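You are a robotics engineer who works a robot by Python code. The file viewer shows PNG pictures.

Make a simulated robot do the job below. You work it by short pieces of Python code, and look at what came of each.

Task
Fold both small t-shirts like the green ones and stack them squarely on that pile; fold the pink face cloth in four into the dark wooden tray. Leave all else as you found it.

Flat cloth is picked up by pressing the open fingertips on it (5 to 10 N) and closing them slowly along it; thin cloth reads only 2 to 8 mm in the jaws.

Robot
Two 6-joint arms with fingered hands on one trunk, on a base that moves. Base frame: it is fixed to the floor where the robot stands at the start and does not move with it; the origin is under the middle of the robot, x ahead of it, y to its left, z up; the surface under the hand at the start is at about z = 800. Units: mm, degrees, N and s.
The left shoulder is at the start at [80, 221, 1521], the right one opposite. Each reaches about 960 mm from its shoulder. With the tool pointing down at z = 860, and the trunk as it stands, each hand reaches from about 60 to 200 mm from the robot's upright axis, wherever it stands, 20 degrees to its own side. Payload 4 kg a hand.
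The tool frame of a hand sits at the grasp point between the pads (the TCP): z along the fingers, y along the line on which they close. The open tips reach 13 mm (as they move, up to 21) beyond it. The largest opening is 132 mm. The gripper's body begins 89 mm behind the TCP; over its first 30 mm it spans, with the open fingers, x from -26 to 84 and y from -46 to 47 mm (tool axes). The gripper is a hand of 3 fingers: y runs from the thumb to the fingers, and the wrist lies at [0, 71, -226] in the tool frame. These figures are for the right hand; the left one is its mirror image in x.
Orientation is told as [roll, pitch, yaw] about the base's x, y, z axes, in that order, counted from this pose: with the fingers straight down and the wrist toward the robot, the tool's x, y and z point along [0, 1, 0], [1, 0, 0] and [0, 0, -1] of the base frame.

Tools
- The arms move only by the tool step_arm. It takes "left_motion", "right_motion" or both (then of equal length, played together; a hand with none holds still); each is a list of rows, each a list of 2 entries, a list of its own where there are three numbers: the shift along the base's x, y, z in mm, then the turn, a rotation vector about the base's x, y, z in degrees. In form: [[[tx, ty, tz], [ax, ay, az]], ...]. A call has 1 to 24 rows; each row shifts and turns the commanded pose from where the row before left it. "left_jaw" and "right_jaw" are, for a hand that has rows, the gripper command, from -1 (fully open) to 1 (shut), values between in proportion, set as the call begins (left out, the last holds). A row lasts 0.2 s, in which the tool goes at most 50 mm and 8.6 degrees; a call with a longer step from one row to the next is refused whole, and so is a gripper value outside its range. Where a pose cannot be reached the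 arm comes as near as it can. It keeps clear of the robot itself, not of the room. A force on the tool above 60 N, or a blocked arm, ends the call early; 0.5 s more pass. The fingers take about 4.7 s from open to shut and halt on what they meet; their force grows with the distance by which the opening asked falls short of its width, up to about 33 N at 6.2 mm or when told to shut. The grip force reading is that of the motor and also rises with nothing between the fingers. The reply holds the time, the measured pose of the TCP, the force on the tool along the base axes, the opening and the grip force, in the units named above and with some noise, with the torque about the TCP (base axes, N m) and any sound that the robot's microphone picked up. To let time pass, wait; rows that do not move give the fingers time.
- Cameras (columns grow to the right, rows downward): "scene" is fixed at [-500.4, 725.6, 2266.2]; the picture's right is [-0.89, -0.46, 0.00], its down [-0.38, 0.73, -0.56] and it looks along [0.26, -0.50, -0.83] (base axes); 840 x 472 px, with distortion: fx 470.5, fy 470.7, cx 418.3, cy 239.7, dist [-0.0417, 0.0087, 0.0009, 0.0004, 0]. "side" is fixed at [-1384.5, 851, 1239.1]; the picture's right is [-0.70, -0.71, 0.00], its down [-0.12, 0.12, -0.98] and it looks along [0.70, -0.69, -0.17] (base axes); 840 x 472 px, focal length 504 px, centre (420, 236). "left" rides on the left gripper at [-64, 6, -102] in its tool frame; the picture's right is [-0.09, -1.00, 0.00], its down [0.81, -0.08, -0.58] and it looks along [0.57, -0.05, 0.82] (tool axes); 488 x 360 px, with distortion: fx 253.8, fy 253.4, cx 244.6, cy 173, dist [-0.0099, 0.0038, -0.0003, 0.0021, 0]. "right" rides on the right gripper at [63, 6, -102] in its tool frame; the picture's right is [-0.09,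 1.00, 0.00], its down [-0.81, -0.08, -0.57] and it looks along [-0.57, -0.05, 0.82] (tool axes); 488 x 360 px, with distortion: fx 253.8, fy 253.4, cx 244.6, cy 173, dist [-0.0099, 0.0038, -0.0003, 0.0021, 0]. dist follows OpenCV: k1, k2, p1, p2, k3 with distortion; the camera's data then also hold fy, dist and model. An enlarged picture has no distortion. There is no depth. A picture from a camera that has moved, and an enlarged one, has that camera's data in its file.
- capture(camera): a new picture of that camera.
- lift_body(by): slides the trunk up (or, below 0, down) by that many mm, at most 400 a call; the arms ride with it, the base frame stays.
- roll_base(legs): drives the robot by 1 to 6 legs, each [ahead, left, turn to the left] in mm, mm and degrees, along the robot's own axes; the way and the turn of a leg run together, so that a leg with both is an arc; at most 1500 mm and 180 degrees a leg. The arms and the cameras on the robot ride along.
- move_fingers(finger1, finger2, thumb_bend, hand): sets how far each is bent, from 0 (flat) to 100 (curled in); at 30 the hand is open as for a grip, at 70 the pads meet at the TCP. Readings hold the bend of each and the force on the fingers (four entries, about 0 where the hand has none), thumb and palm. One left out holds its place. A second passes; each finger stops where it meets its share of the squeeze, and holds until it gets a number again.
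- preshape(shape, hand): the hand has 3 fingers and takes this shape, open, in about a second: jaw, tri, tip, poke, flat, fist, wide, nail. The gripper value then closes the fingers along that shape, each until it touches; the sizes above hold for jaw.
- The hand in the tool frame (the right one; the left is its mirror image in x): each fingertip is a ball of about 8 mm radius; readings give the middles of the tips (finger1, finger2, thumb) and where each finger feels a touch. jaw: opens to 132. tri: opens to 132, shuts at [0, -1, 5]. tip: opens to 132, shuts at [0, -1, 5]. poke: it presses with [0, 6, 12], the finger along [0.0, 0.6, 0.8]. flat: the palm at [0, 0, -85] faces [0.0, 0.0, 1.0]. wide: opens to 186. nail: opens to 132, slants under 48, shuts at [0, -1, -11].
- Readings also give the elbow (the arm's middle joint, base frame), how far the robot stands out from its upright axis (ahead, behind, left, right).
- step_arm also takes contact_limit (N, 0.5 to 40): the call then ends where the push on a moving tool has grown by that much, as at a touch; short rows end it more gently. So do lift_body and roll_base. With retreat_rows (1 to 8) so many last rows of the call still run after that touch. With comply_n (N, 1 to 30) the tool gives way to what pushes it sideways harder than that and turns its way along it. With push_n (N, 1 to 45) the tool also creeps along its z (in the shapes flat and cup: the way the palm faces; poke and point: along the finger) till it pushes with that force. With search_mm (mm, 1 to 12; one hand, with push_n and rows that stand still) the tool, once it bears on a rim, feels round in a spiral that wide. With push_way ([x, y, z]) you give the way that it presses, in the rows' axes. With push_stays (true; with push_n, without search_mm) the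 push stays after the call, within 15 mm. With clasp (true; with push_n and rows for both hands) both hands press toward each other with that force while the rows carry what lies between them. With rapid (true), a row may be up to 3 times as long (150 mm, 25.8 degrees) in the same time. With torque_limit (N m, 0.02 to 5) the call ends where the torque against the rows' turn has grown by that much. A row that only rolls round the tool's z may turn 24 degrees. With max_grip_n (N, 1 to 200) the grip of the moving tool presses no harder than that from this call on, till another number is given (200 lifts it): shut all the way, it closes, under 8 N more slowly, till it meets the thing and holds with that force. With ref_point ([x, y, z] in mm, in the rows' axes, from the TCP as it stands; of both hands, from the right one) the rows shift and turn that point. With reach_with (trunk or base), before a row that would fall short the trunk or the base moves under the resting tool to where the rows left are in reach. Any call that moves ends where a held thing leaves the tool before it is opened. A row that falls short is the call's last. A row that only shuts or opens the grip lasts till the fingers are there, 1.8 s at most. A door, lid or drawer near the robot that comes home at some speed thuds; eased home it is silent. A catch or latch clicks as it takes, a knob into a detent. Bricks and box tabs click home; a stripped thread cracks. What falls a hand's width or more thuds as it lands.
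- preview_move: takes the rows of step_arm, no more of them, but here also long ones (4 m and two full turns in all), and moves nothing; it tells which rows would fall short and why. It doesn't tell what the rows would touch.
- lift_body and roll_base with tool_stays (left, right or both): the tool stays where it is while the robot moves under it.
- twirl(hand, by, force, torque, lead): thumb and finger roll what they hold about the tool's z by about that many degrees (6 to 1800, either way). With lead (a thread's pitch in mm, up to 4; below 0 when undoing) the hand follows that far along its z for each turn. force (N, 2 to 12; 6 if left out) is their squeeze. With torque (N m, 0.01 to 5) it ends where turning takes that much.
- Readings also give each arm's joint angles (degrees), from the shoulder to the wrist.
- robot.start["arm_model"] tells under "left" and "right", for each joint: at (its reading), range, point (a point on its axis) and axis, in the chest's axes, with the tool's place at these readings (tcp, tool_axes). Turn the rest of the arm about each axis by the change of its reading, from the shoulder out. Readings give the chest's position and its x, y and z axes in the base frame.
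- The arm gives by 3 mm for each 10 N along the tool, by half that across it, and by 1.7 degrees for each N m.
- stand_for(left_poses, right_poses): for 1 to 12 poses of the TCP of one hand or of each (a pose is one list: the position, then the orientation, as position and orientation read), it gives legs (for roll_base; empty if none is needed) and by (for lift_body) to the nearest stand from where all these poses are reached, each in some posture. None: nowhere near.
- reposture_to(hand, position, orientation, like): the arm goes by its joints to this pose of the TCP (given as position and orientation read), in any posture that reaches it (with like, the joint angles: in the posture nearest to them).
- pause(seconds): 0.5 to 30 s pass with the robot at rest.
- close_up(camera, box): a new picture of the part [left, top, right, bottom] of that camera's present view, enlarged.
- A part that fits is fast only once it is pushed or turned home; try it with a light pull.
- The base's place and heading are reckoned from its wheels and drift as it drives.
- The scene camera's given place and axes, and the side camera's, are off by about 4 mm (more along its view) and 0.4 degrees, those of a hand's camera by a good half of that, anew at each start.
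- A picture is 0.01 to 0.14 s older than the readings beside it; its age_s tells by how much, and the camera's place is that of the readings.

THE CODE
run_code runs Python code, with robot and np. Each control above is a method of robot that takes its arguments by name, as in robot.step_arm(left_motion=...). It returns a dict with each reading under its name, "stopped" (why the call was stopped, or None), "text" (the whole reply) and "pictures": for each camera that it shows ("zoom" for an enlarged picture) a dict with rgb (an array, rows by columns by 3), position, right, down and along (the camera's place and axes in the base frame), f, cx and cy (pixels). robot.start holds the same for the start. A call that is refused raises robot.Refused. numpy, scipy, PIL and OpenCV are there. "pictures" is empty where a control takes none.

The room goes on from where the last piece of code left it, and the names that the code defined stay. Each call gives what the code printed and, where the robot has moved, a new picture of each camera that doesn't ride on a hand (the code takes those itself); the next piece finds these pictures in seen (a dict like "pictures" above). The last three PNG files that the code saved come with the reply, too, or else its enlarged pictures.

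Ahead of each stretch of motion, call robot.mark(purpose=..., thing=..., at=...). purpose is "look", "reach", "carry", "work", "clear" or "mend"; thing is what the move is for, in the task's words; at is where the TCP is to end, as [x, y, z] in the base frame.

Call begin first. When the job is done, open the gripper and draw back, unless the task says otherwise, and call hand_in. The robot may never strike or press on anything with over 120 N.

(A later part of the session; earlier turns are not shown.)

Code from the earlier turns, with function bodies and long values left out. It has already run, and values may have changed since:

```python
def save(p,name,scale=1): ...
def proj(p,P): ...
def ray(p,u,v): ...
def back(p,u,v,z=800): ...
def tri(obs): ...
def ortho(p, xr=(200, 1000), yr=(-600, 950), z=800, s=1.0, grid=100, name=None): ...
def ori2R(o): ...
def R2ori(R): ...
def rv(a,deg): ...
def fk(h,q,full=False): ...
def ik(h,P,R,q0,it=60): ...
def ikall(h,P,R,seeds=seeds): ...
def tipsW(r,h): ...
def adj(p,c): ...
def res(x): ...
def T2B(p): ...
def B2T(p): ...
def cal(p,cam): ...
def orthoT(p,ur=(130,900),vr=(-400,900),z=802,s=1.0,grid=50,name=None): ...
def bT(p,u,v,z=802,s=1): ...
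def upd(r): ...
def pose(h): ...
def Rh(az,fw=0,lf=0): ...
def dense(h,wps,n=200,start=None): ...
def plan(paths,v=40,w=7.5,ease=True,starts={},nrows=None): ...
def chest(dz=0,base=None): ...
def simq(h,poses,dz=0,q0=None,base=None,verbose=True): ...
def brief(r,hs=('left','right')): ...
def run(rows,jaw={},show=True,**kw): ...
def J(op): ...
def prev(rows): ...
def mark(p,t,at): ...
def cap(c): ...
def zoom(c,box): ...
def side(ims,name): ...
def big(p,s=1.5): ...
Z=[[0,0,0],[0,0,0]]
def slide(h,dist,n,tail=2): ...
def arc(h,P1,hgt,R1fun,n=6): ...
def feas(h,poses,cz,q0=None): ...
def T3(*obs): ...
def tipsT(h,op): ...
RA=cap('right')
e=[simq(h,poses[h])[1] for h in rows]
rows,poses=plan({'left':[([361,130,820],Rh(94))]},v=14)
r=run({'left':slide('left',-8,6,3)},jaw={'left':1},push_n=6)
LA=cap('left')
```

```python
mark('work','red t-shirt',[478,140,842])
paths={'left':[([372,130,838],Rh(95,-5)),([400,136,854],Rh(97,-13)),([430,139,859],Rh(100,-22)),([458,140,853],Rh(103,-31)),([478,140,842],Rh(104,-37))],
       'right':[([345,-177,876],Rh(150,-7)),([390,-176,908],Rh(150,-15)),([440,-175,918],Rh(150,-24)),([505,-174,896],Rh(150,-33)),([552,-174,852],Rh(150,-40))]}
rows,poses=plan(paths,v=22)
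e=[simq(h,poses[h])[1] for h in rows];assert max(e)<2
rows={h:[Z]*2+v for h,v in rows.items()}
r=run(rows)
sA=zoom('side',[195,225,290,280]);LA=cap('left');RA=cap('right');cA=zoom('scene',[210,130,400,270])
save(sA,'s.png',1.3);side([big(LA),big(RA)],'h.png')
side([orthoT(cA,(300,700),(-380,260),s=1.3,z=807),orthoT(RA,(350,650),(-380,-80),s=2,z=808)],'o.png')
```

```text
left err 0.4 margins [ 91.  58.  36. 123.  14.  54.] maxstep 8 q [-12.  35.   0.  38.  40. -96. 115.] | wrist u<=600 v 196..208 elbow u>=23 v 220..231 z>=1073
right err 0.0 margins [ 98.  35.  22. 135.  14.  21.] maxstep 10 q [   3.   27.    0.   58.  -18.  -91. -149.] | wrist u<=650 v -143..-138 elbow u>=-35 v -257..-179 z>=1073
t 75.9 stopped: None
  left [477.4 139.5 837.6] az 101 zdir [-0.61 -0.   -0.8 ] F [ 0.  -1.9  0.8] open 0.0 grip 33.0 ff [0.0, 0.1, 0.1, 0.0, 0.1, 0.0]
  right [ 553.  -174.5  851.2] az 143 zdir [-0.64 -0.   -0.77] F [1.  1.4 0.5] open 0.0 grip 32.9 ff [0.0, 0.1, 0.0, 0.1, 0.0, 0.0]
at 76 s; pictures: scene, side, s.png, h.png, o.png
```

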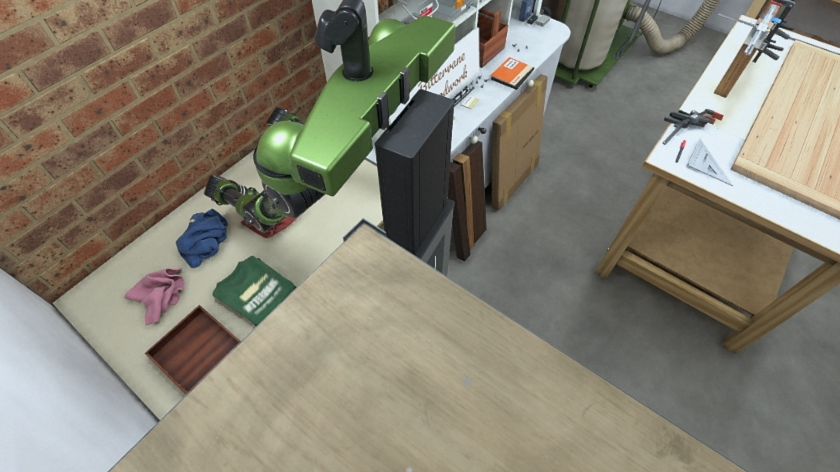

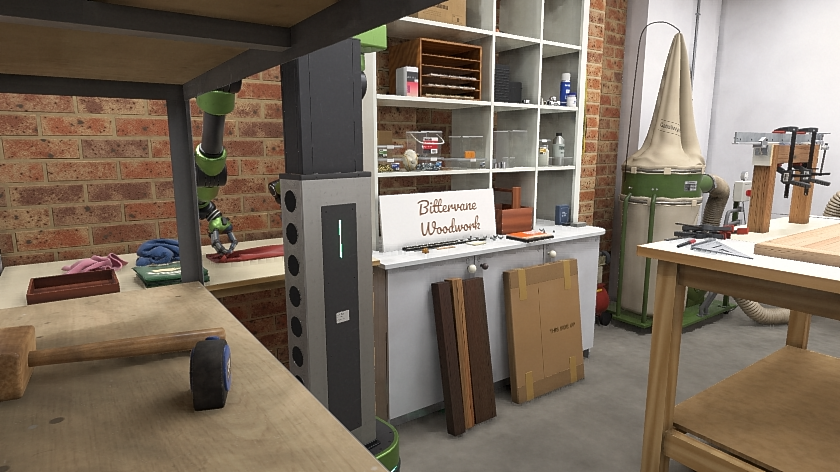

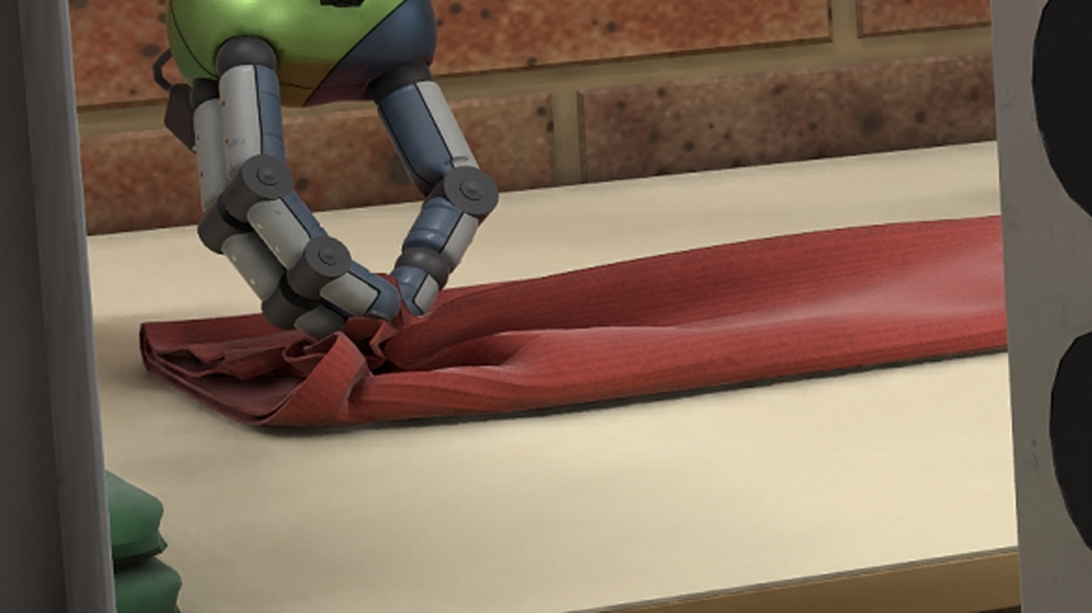

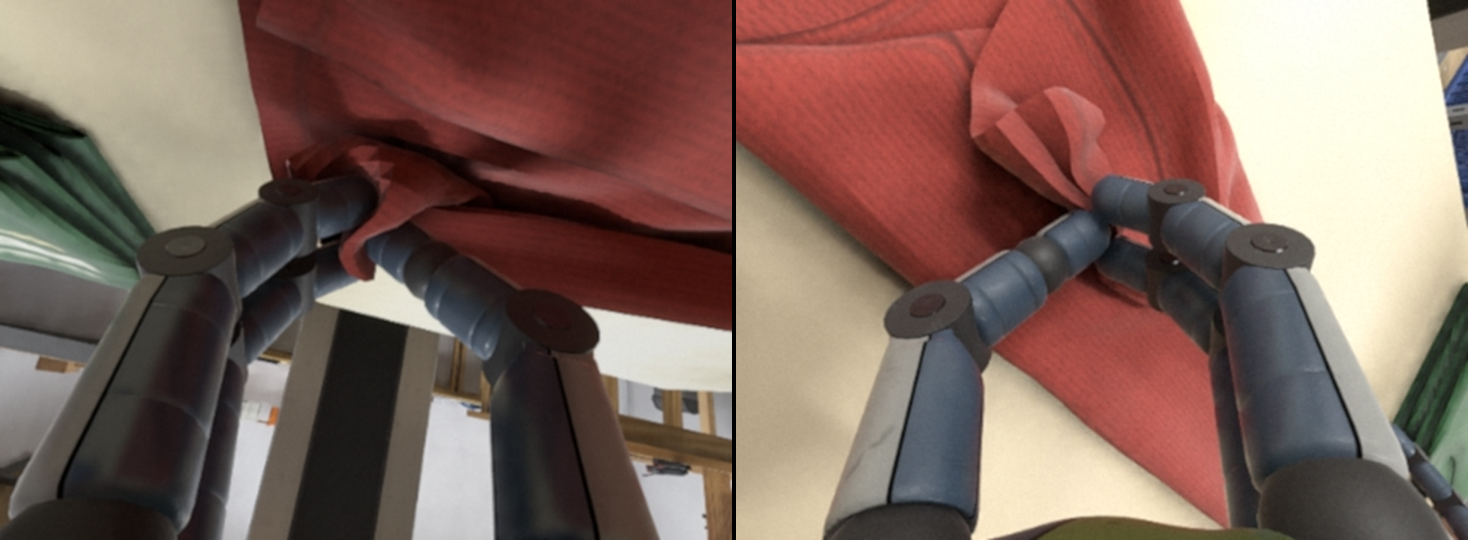

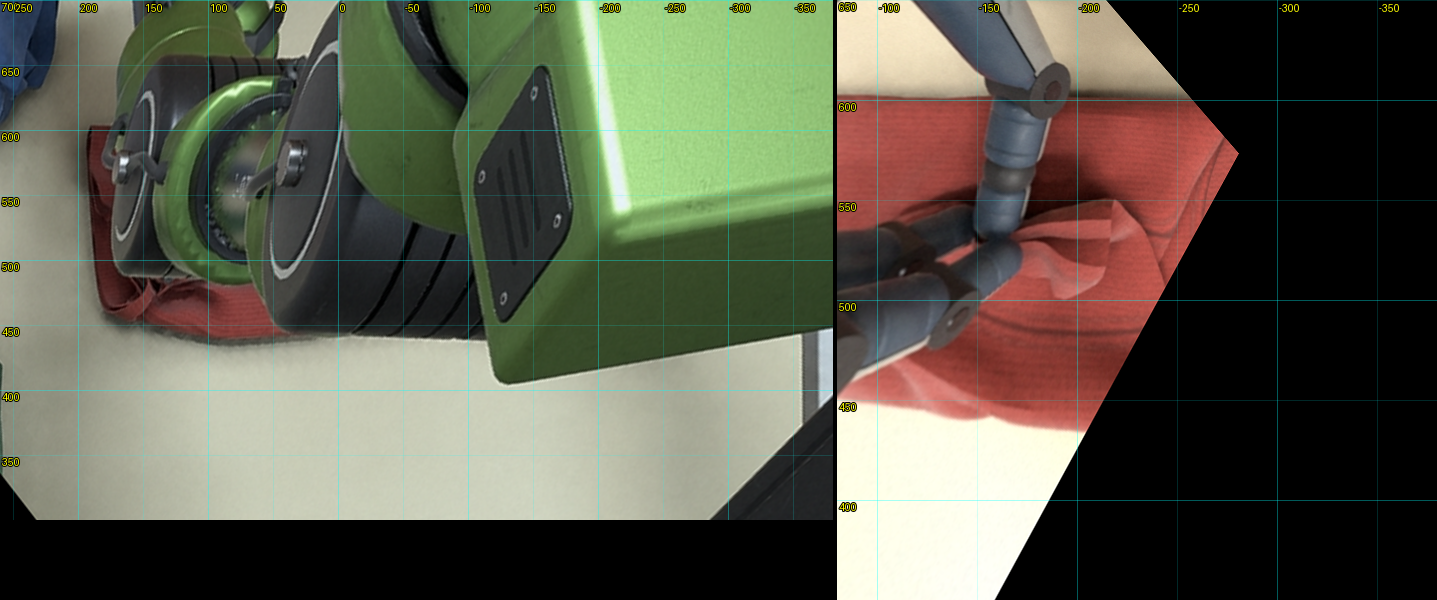

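```python
mark('clear','red t-shirt',[520,120,915])
r=run({'left':[Z]*4,'right':[Z]*4},jaw={'left':J(40),'right':J(40)},show=False)
rows,poses=plan({'left':[([500,140,858],Rh(104,-35)),([520,110,935],Rh(120,-5))],'right':[([572,-174,872],Rh(150,-38)),([540,-215,935],Rh(155,-5))]},v=30)
e=[simq(h,poses[h])[1] for h in rows];assert max(e)<2
r=run(rows,jaw={'left':J(70),'right':J(70)})
sA=zoom('side',[195,225,290,280]);LA=cap('left');RA=cap('right')
save(sA,'s.png',1.3);side([big(LA),big(RA)],'h.png')
side([orthoT(LA,(380,660),(-80,220),s=2.3,z=812),orthoT(RA,(380,660),(-360,-20),s=2.3,z=812)],'o.png')
```

```text
left err 0.2 margins [ 90.  81.  36. 124.  18.  39.] maxstep 14 q [-17.  15.   0.  93.  31. -86. 133.] | wrist u<=608 v 171..209 elbow u>=169 v 213..221 z>=1096
right err 0.3 margins [100.  67.  37. 145.  22.  17.] maxstep 12 q [   7.    1.    0.  110.  -18.  -80. -155.] | wrist u<=658 v -185..-138 elbow u>=164 v -202..-179 z>=1075
t 81.2 stopped: None
  left [519.8 109.7 935.5] az 120 zdir [-0.09  0.   -1.  ] F [-0.6  0.7 -1.3] open 70.0 grip 0.1 ff [0.1, 0.1, 0.1, 0.1, 0.0, 0.0]
  right [ 539.5 -214.8  935.5] az 155 zdir [-0.09  0.   -1.  ] F [0.8 0.1 0.4] open 69.5 grip 0.1 ff [0.1, 0.0, 0.0, 0.0, 0.0, 0.1]
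at 81 s; pictures: scene, side, s.png, h.png, o.png
```

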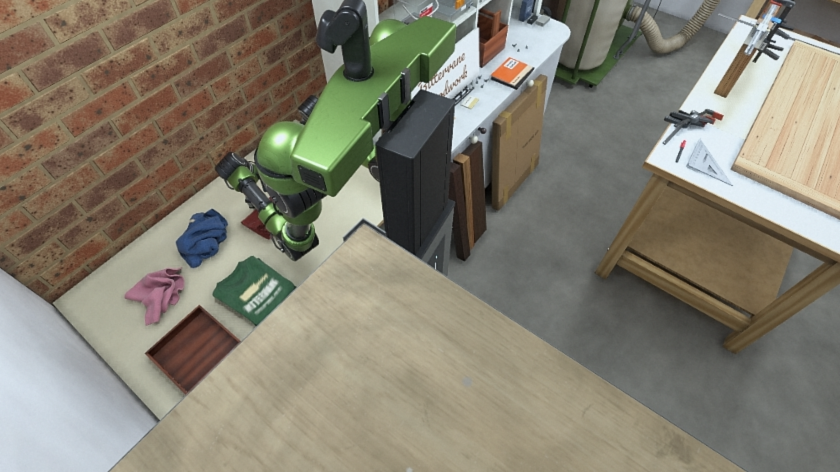

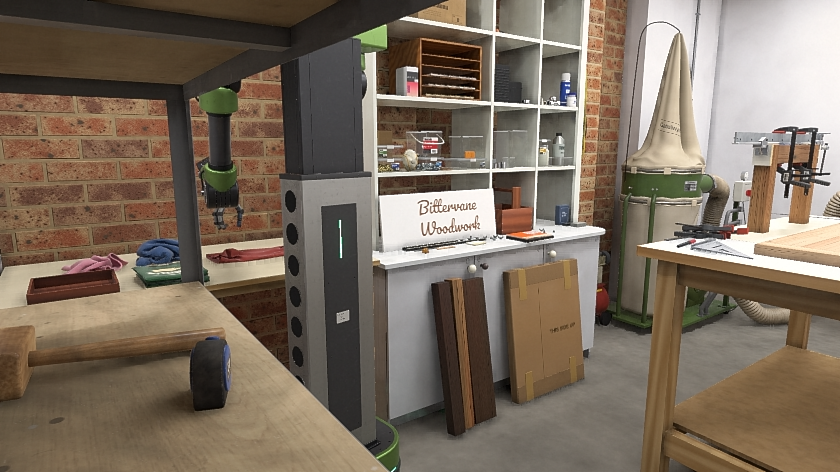

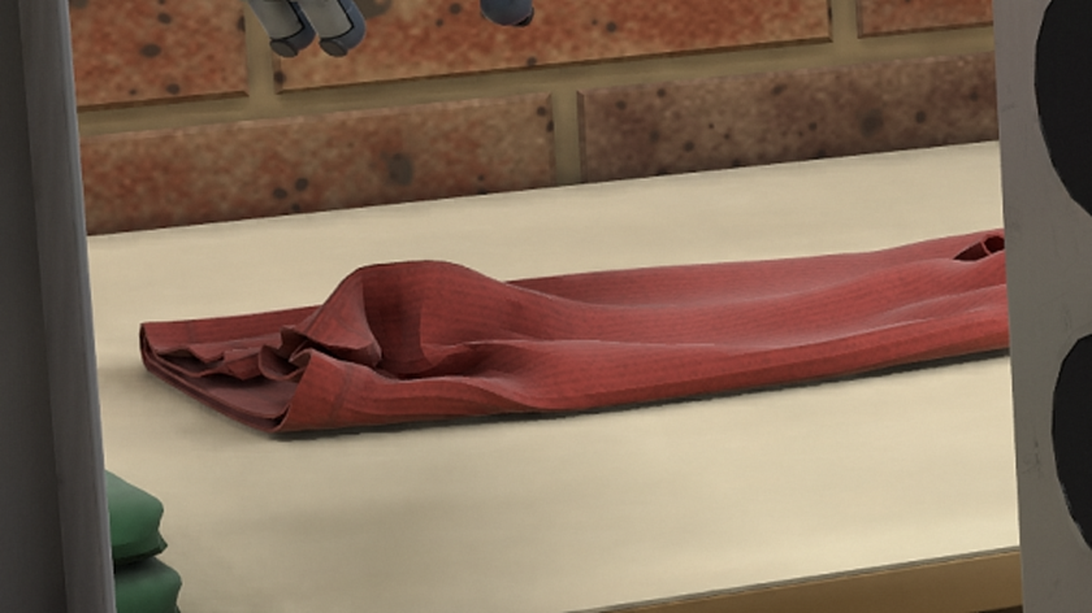

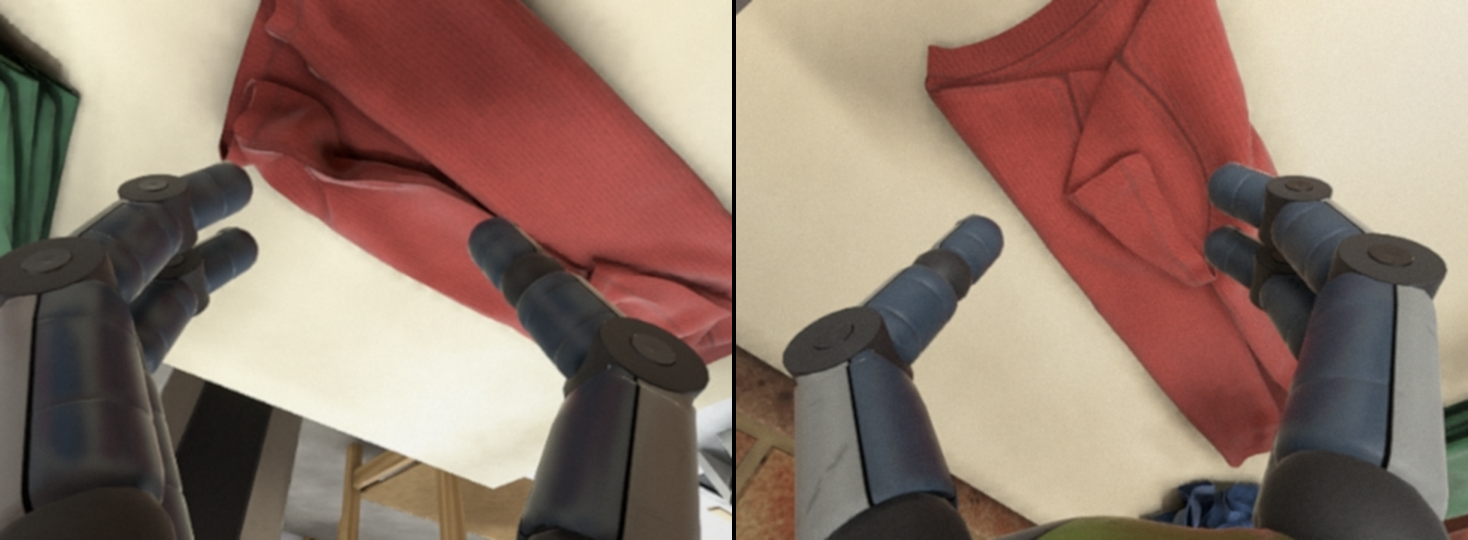

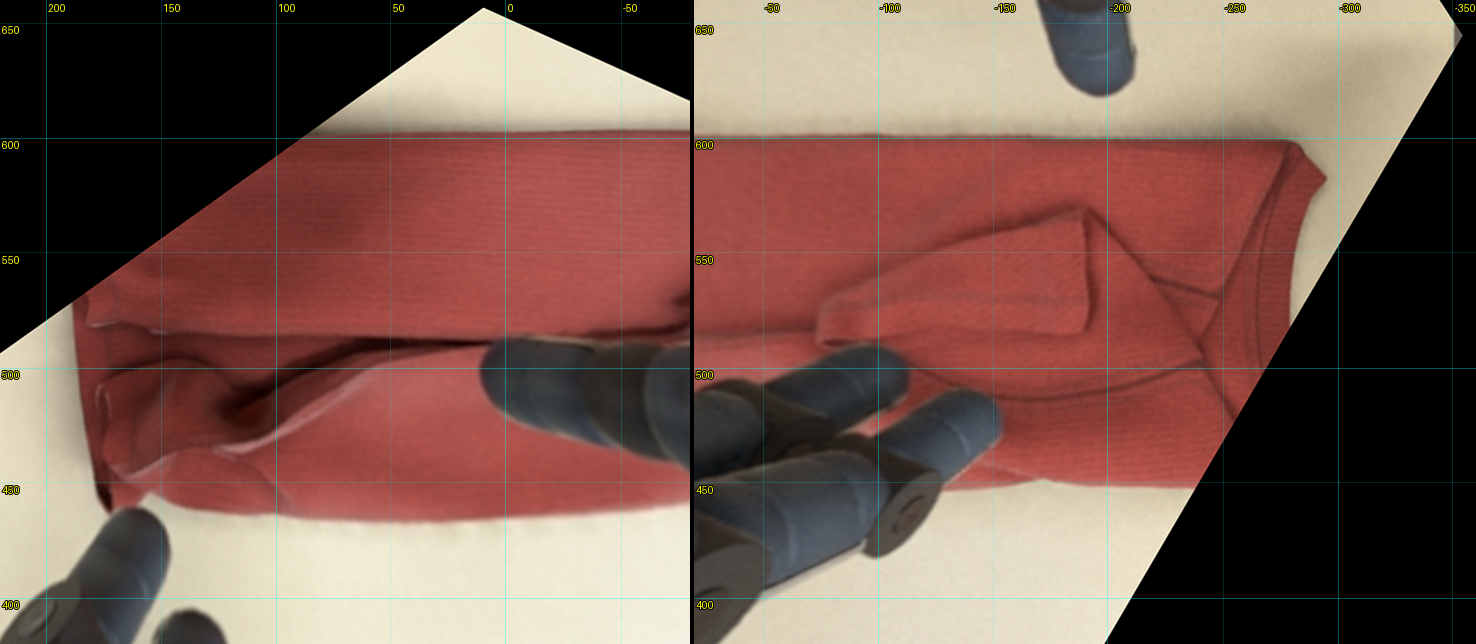

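```python
zl=zoom('left',[130,30,330,180]);save(zl,'a.png',1.6)
sz=zoom('side',[203,243,249,272]);save(sz,'s.png',1.3)
print(zl['rgb'].shape,sz['rgb'].shape)
```

```text
(360, 488, 3) (472, 840, 3)
at 81 s; pictures: a.png, s.png
```

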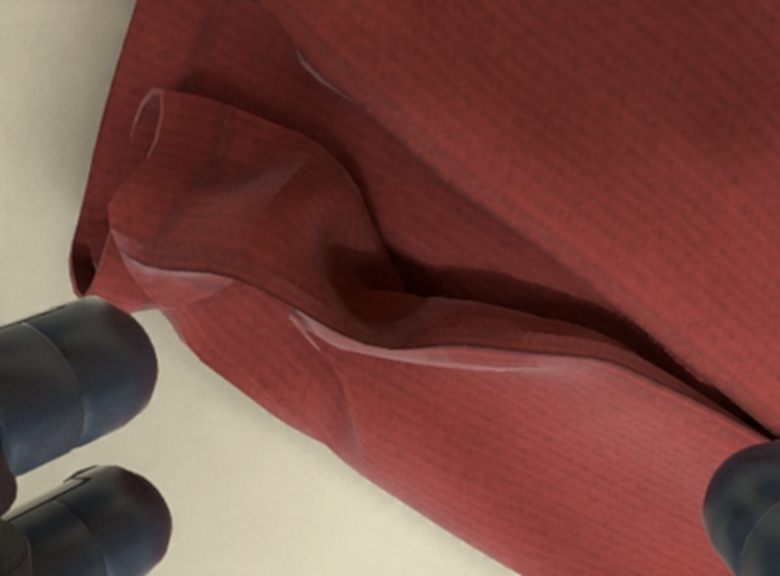

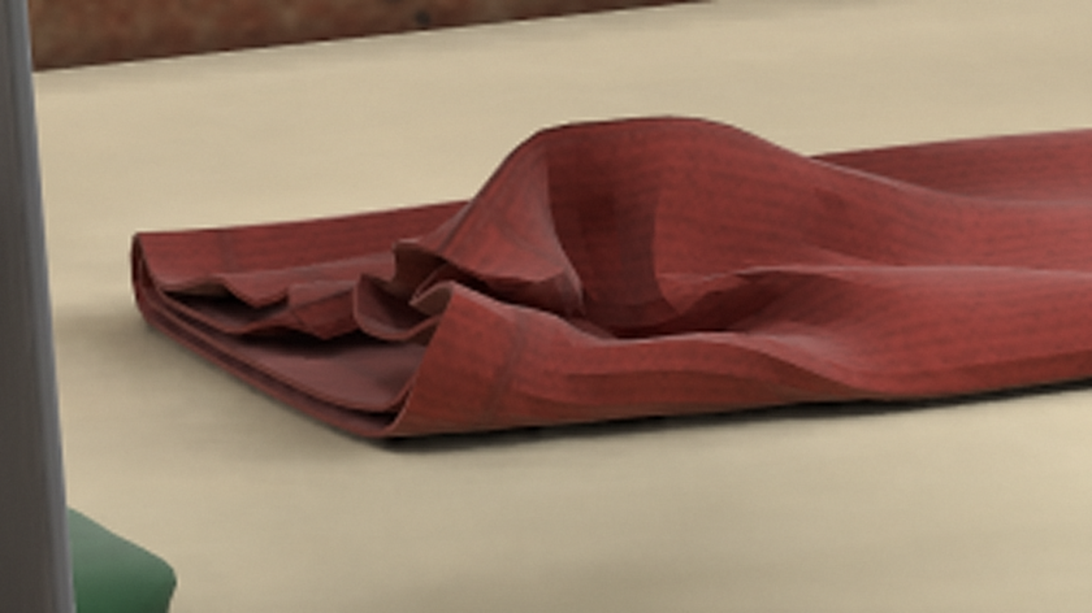

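```python
for a,b in[((300,315),(540,132)),((370,348),(650,118)),((112,228),(420,243)),((158,90),(360,275)),((85,295),(390,437)),((165,308),(450,283)),((600,362),(900,185))]:
    print(a,b,T3((zl,*a,1.6),(sz,*b,1.3)))
```

```text
(300, 315) (540, 132) (array([486.9, 134.8, 849.7]), [[-13.2, -14.1], [25.6, -6.2]])
(370, 348) (650, 118) (array([488.7, 117. , 849.6]), [[-7.6, -8.7], [15.3, -4.8]])
(112, 228) (420, 243) (array([469.9, 168.5, 834. ]), [[3.0, 2.8], [-6.1, 1.0]])
(158, 90) (360, 275) (array([497.1, 173.4, 823.8]), [[3.0, 3.0], [-5.7, 0.7]])
(85, 295) (390, 437) (array([435.1, 176.8, 806.2]), [[-11.1, -9.5], [24.1, -2.1]])
(165, 308) (450, 283) (array([458.3, 158.8, 828.6]), [[-13.1, -12.3], [27.0, -4.0]])
(600, 362) (900, 185) (array([507.3,  67.9, 828.1]), [[-5.9, -7.6], [13.1, -6.6]])
at 81 s; pictures: none, as the robot has not moved
```

```python
mark('work','red t-shirt',[528,147,826])
rows,poses=plan({'left':[([450,138,885],Rh(103,0)),([438,141,843],Rh(100,0))]},v=25,nrows=10)
e=[simq(h,poses[h])[1] for h in rows];assert max(e)<2
r=run(rows,jaw={'left':J(22)})
rows,poses=plan({'left':[([472,143,838],Rh(100,0)),([502,145,831],Rh(100,0)),([526,147,826],Rh(100,0))]},v=12)
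r=run(rows)
LA=cap('left');sz=zoom('side',[203,243,249,272])
side([big(LA),sz],'h.png')
```

```text
left err 0.5 margins [ 90.  67.  47. 125.  26.  41.] maxstep 4 q [-13.   1.   0.  94.  39. -86. 103.] | wrist u<=495 v 174..210 elbow u>=82 v 215..227 z>=1075
t 83.7 stopped: None
  left [438.1 141.  842.8] az 100 zdir [-0.   -0.01 -1.  ] F [-0.6  1.  -1. ] open 21.3 grip 0.1 ff [0.1, 0.1, 0.0, 0.1, 0.0, 0.0]
t 86.0 stopped: None
  left [525.9 146.9 826.3] az 100 zdir [-0. -0. -1.] F [-0.4  0.1 -1.4] open 21.3 grip 0.1 ff [0.0, 0.1, 0.0, 0.0, 0.0, 0.0]
at 86 s; pictures: scene, side, h.png
```

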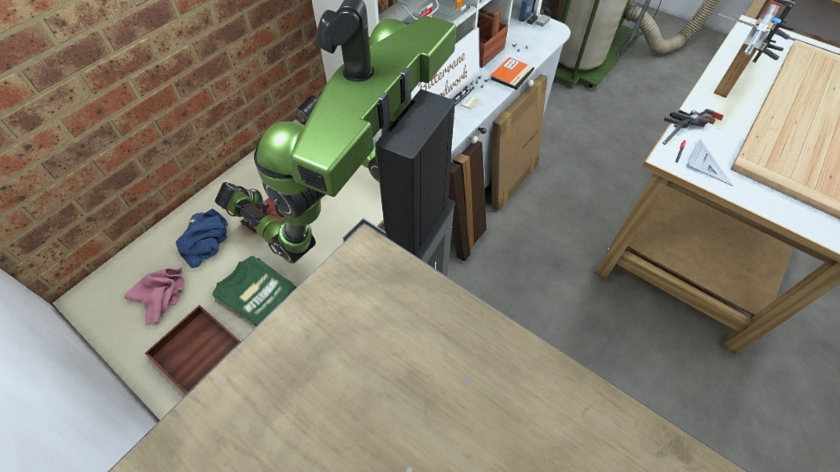

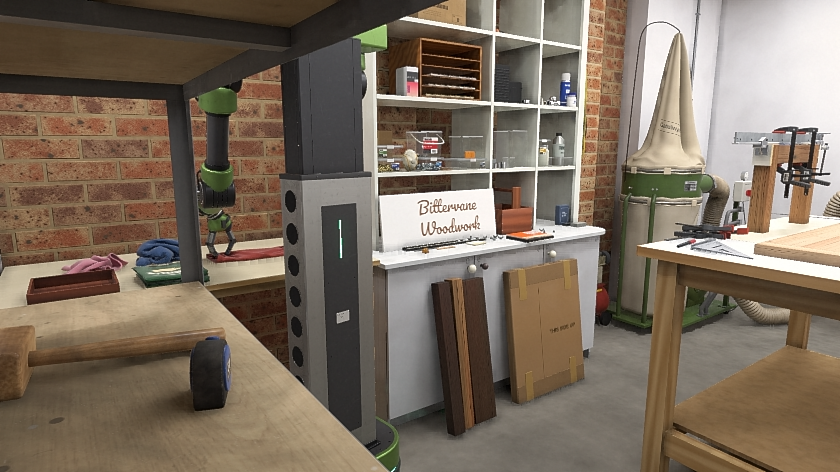

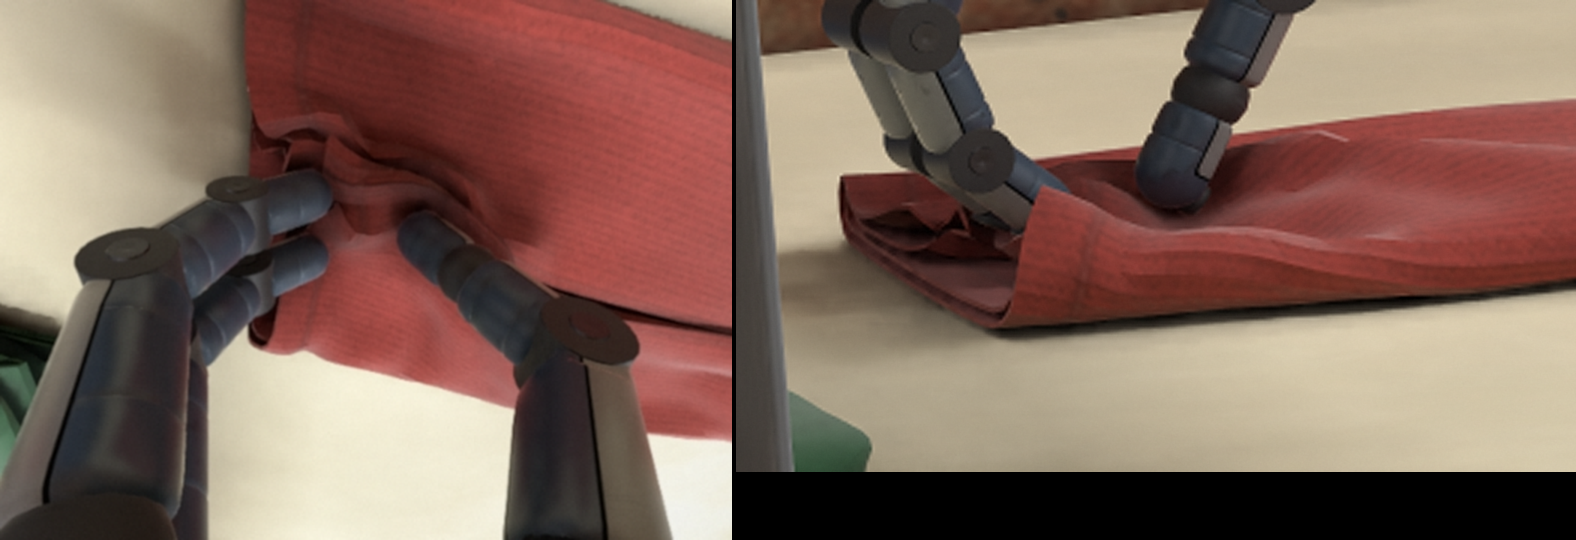

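```python
mark('reach','red t-shirt',[515,85,822])
rows,poses=plan({'left':[([525,140,860],Rh(108,0)),([517,90,885],Rh(140,0))],'right':[([528,-228,910],Rh(159,-2)),([513,-240,885],Rh(163,0))]},v=20,nrows=10)
e=[simq(h,poses[h])[1] for h in rows];assert max(e)<2
r=run(rows,jaw={'left':J(78),'right':J(78)})
sA=zoom('side',[195,225,290,280]);LA=cap('left');RA=cap('right')
save(sA,'s.png',1.3);side([big(LA),big(RA)],'h.png')
side([orthoT(LA,(380,660),(-80,220),s=2.3,z=812),orthoT(RA,(380,660),(-360,-20),s=2.3,z=812)],'o.png')
```

```text
left err 0.5 margins [ 84.  74.  55. 125.  33.  22.] maxstep 7 q [-23.   8.   0.  92.  19. -65. 150.] | wrist u<=512 v 135..215 elbow u>=127 v 210..225 z>=1084
right err 0.5 margins [ 94.  58.  37. 147.  36.   8.] maxstep 4 q [  13.   -8.    0.  110.  -10.  -64. -164.] | wrist u<=490 v -219..-189 elbow u>=103 v -204..-203 z>=1072
t 88.8 stopped: None
  left [517.3  90.2 884.7] az 140 zdir [-0.  0. -1.] F [-0.9  0.6 -1.4] open 77.8 grip 0.0 ff [0.0, 0.0, 0.1, 0.1, 0.1, 0.0]
  right [ 513.1 -240.2  884.8] az 163 zdir [ 0. -0. -1.] F [0.7 0.  0.2] open 78.0 grip 0.0 ff [0.0, 0.1, 0.0, 0.1, 0.1, 0.0]
at 89 s; pictures: scene, side, s.png, h.png, o.png
```

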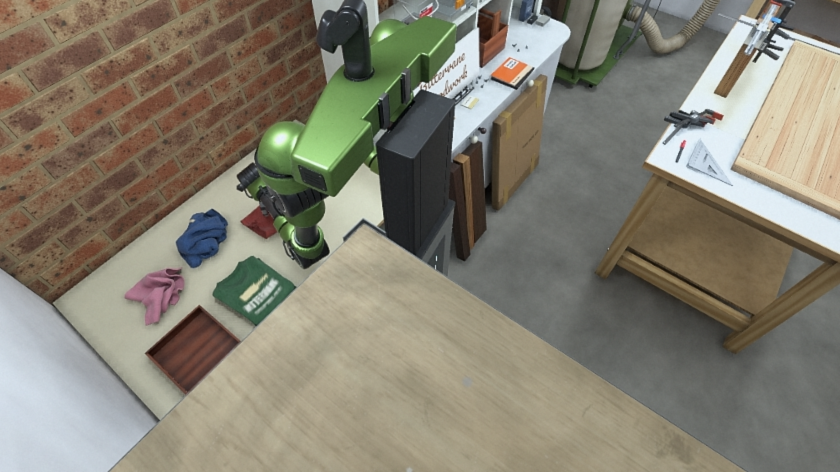

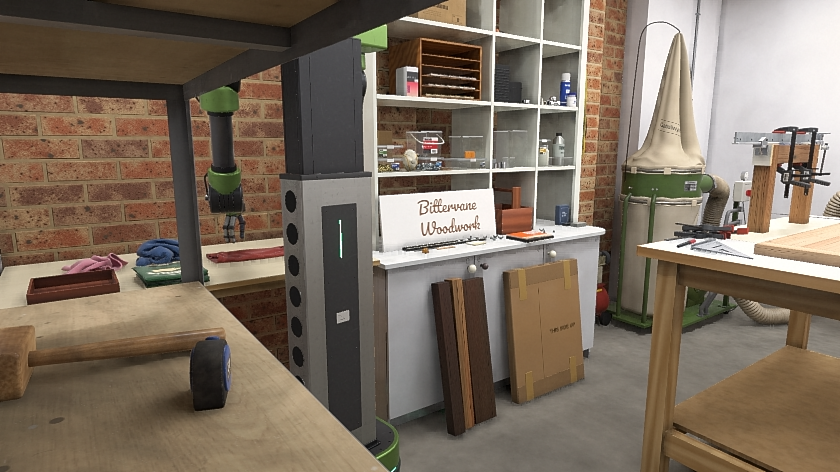

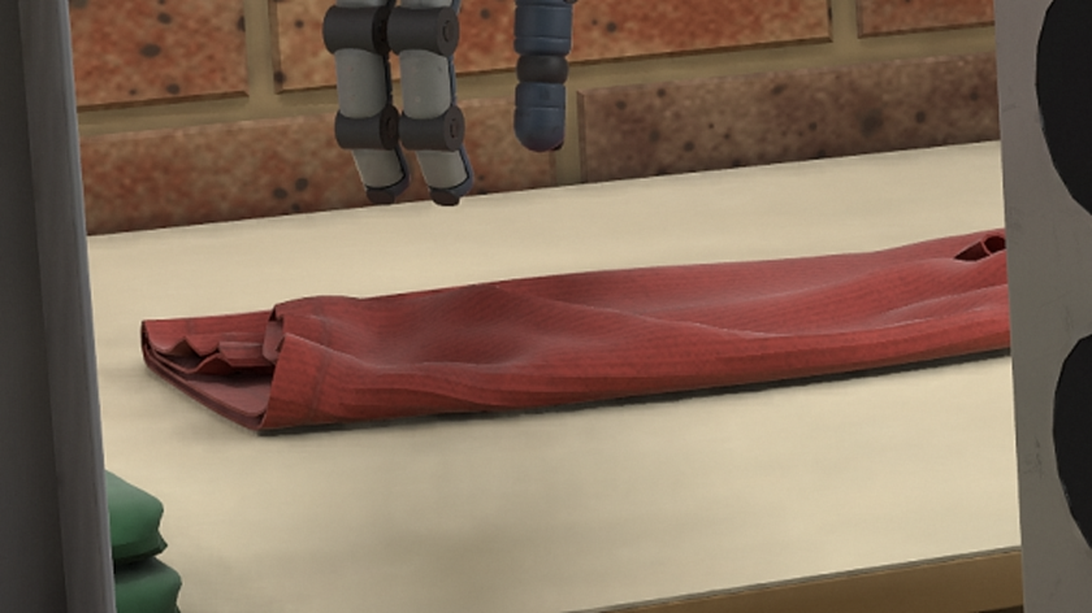

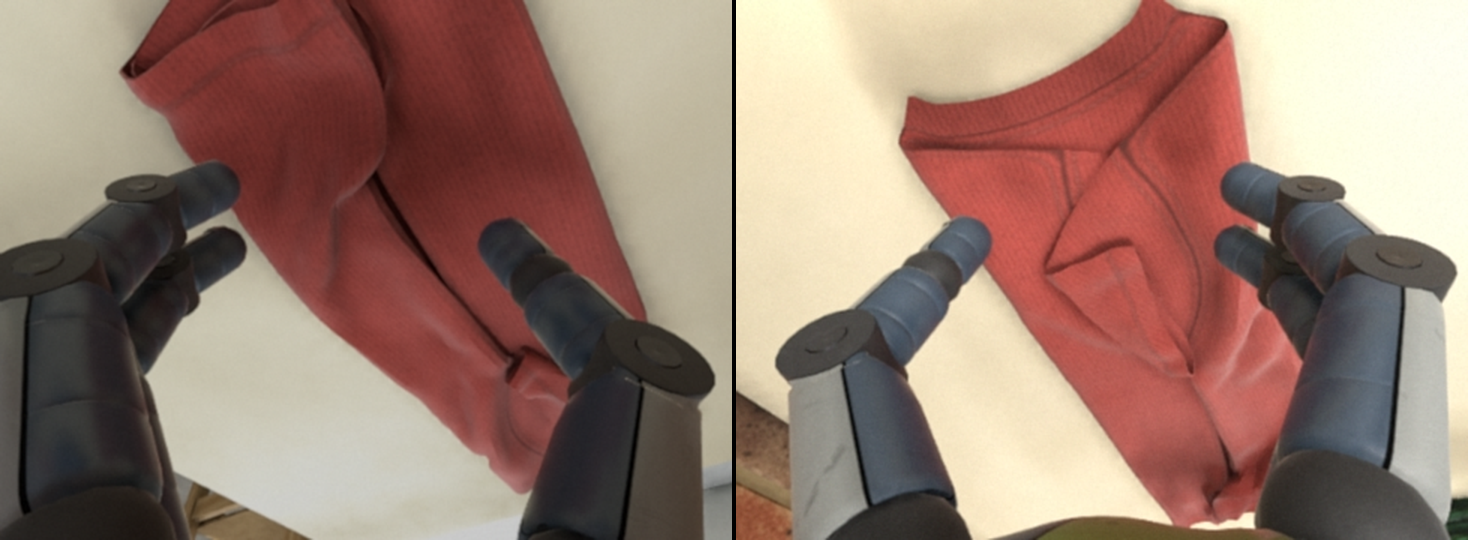

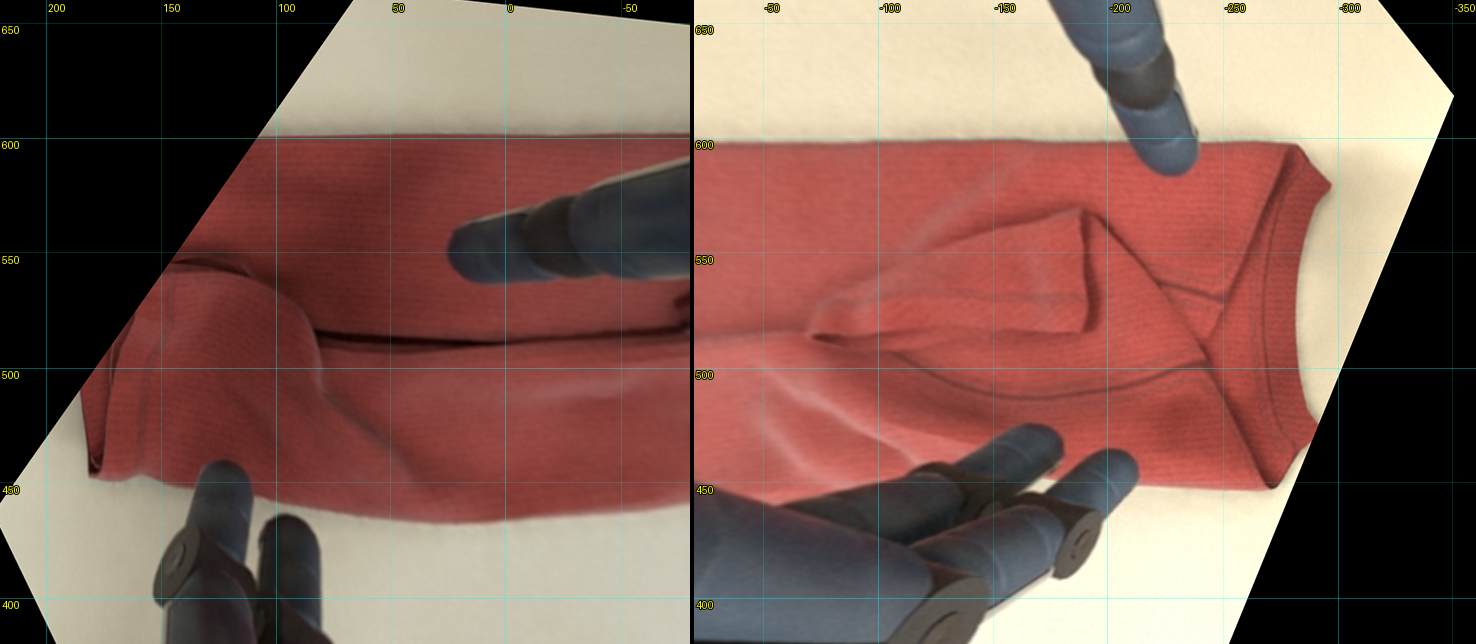

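```python
rows,poses=plan({'left':[([519,96,850],Rh(141)),([519,96,826],Rh(141))],'right':[([511.5,-240.5,850],Rh(167)),([511.5,-240.5,826],Rh(167))]},v=20)
e=[simq(h,poses[h])[1] for h in rows];assert max(e)<2
r=run(rows,jaw={'left':J(66),'right':J(68)},show=False)
r=run({'left':[Z]*4,'right':[Z]*4},push_n=3)
mark('work','red t-shirt',[523,96,821])
rows,poses=plan({'left':[(pose('left')[0]+[4,0,0],Rh(155))],'right':[(pose('right')[0]+[11,2,0],Rh(167))]},nrows=11,ease=False)
e=[simq(h,poses[h])[1] for h in rows];assert max(e)<2
r=run({h:v+[Z] for h,v in rows.items()},jaw={'left':J(128),'right':J(131)},push_n=3)
sA=zoom('side',[195,225,290,280]);LA=cap('left');RA=cap('right')
save(sA,'s.png',1.3);side([big(LA),big(RA)],'h.png')
side([orthoT(LA,(380,660),(-80,220),s=2.3,z=810),orthoT(RA,(380,660),(-360,-20),s=2.3,z=810)],'o.png')
```

```text
left err 0.3 margins [ 85.  74.  56. 143.  51.  23.] maxstep 3 q [-22.   8.   0.  82.  21. -56. 147.] | wrist u<=464 v 137..140 elbow u>=127 v 210..211 z>=1084
right err 0.2 margins [ 94.  58.  38. 154.  53.   4.] maxstep 3 q [  13.   -8.    0.  101.   -8.  -53. -168.] | wrist u<=443 v -224..-220 elbow u>=99 v -204..-204 z>=1073
t 91.5 stopped: None
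  left [518.5  95.8 819.8] az 141 zdir [ 0.01  0.   -1.  ] F [-0.4  0.6 -1.1] open 66.0 grip 0.0 ff [0.1, 0.0, 0.1, 0.0, 0.0, 0.0]
  right [ 511.2 -240.4  824.7] az 167 zdir [-0.  0. -1.] F [ 0.5 -0.3  1. ] open 67.0 grip 0.2 ff [0.1, 0.0, 0.0, 0.0, 0.1, 0.1]
left err 0.1 margins [ 83.  74.  65. 144.  61.   6.] maxstep 2 q [-24.   8.   0.  82.   9. -51. 166.] | wrist u<=461 v 125..138 elbow u>=126 v 207..210 z>=1084
right err 0.0 margins [ 94.  58.  47. 156.  61.   4.] maxstep 1 q [  13.   -6.    0.   99.   -8.  -53. -167.] | wrist u<=453 v -224..-222 elbow u>=101 v -204..-204 z>=1072
t 94.2 stopped: None
  left [523.2  95.4 816.7] az 155 zdir [-0. -0. -1.] F [-1.2  0.7  1.3] open 118.2 grip 1.1 ff [0.0, 0.0, 0.0, 0.0, 0.1, 0.1]
  right [ 521.4 -238.1  818. ] az 167 zdir [ 0.01  0.   -1.  ] F [0.1 0.2 1.5] open 129.6 grip 0.1 ff [0.0, 0.1, 0.0, 0.1, 0.0, 0.0]
at 95 s; pictures: scene, side, s.png, h.png, o.png
```

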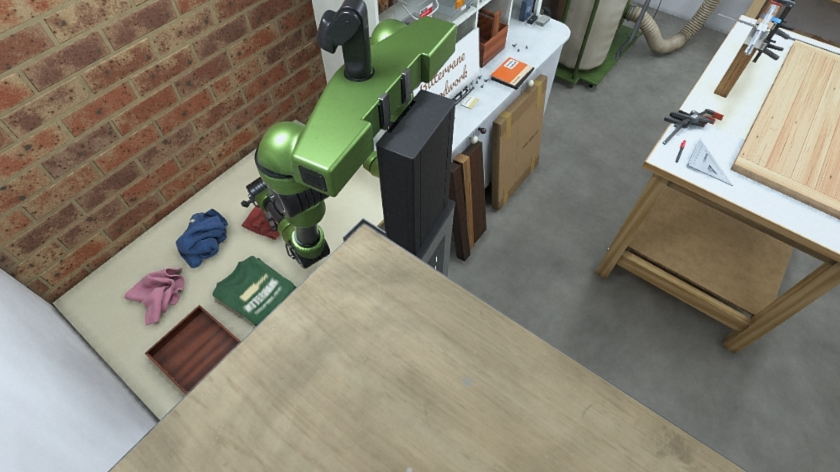

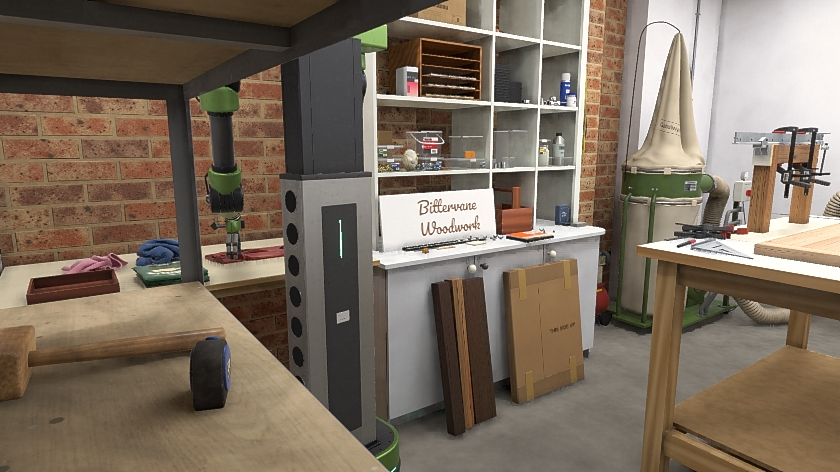

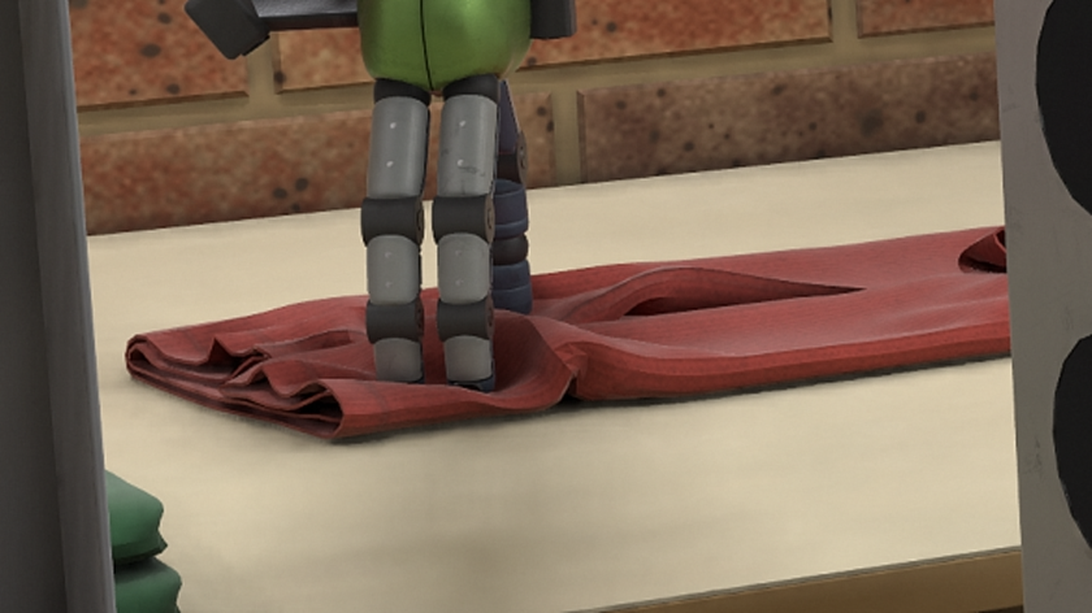

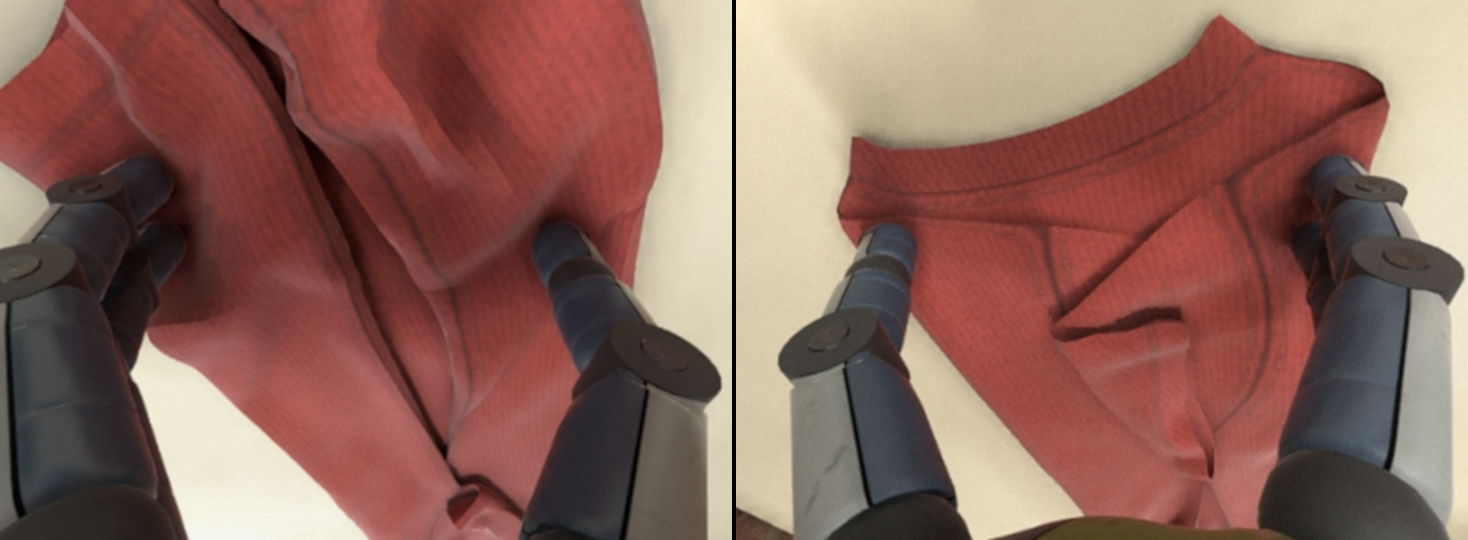

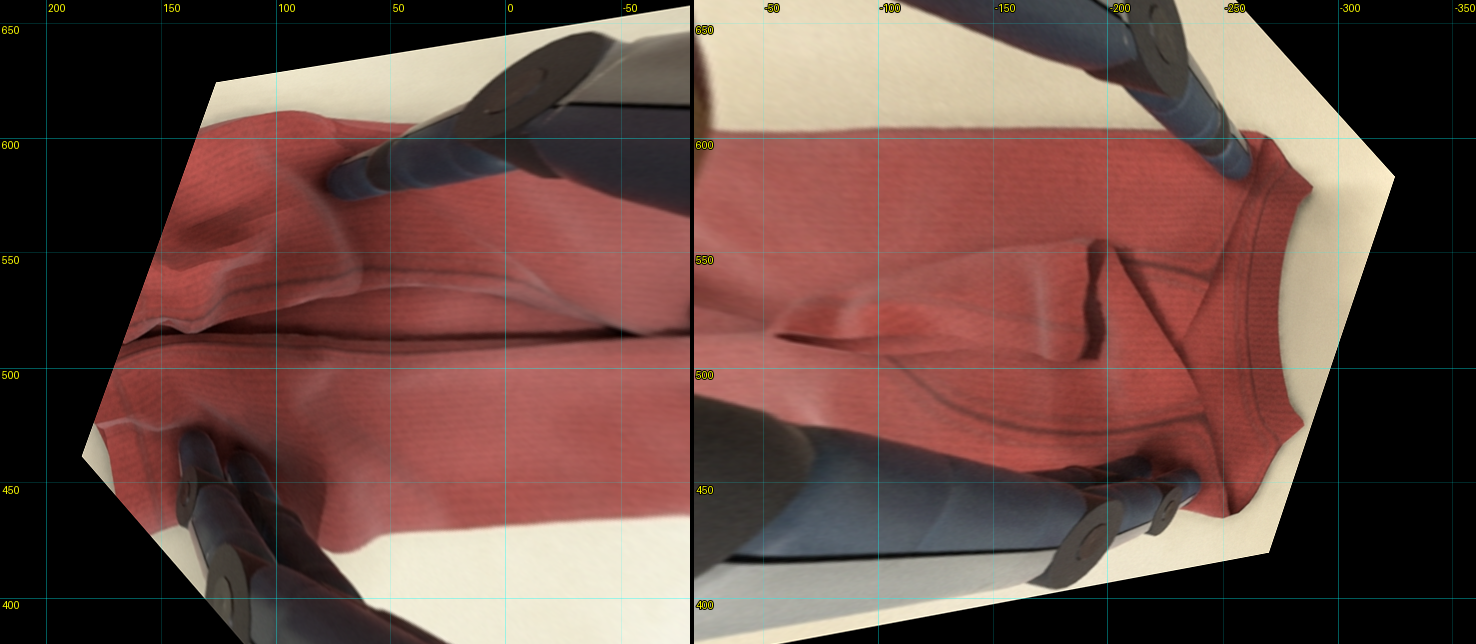

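```python
mark('work','red t-shirt',[528,-228,818])
rows,poses=plan({'left':[([523,100,850],Rh(152)),([520,150,890],Rh(120)),([518,170,890],Rh(92))],'right':[([521,-238,838],Rh(167)),([510,-227,845],Rh(167)),([507,-225,840],Rh(167))]},v=20,nrows=12)
e=[simq(h,poses[h])[1] for h in rows];assert max(e)<2
r=run({h:v[:2] for h,v in rows.items()},show=False)
r=run({h:v[2:] for h,v in rows.items()},jaw={'left':J(40),'right':J(84)})
LA=cap('left');RA=cap('right')
side([big(LA),big(RA)],'h.png')
side([orthoT(LA,(380,660),(-20,280),s=2.3,z=810),orthoT(RA,(380,660),(-360,-20),s=2.3,z=810)],'o.png')
```

```text
left err 0.3 margins [ 83.  74.  56. 124.  18.   7.] maxstep 9 q [ -9.  15.   0.  84.  40. -97.  96.] | wrist u<=515 v 126..240 elbow u>=125 v 208..232 z>=1084
right err 0.2 margins [ 94.  57.  43. 154.  58.   4.] maxstep 2 q [  11.   -9.    0.  104.  -10.  -56. -165.] | wrist u<=451 v -222..-209 elbow u>=94 v -204..-204 z>=1072
t 98.3 stopped: None
  left [518.3 170.8 889.2] az 92 zdir [ 0. -0. -1.] F [-0.4  0.6 -0.9] open 40.0 grip 0.0 ff [0.1, 0.1, 0.0, 0.0, 0.0, 0.1]
  right [ 507.2 -225.   838.8] az 167 zdir [-0. -0. -1.] F [ 1.1 -0.   0.3] open 83.8 grip 0.1 ff [0.0, 0.1, 0.0, 0.1, 0.0, 0.0]
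at 98 s; pictures: scene, side, h.png, o.png
```

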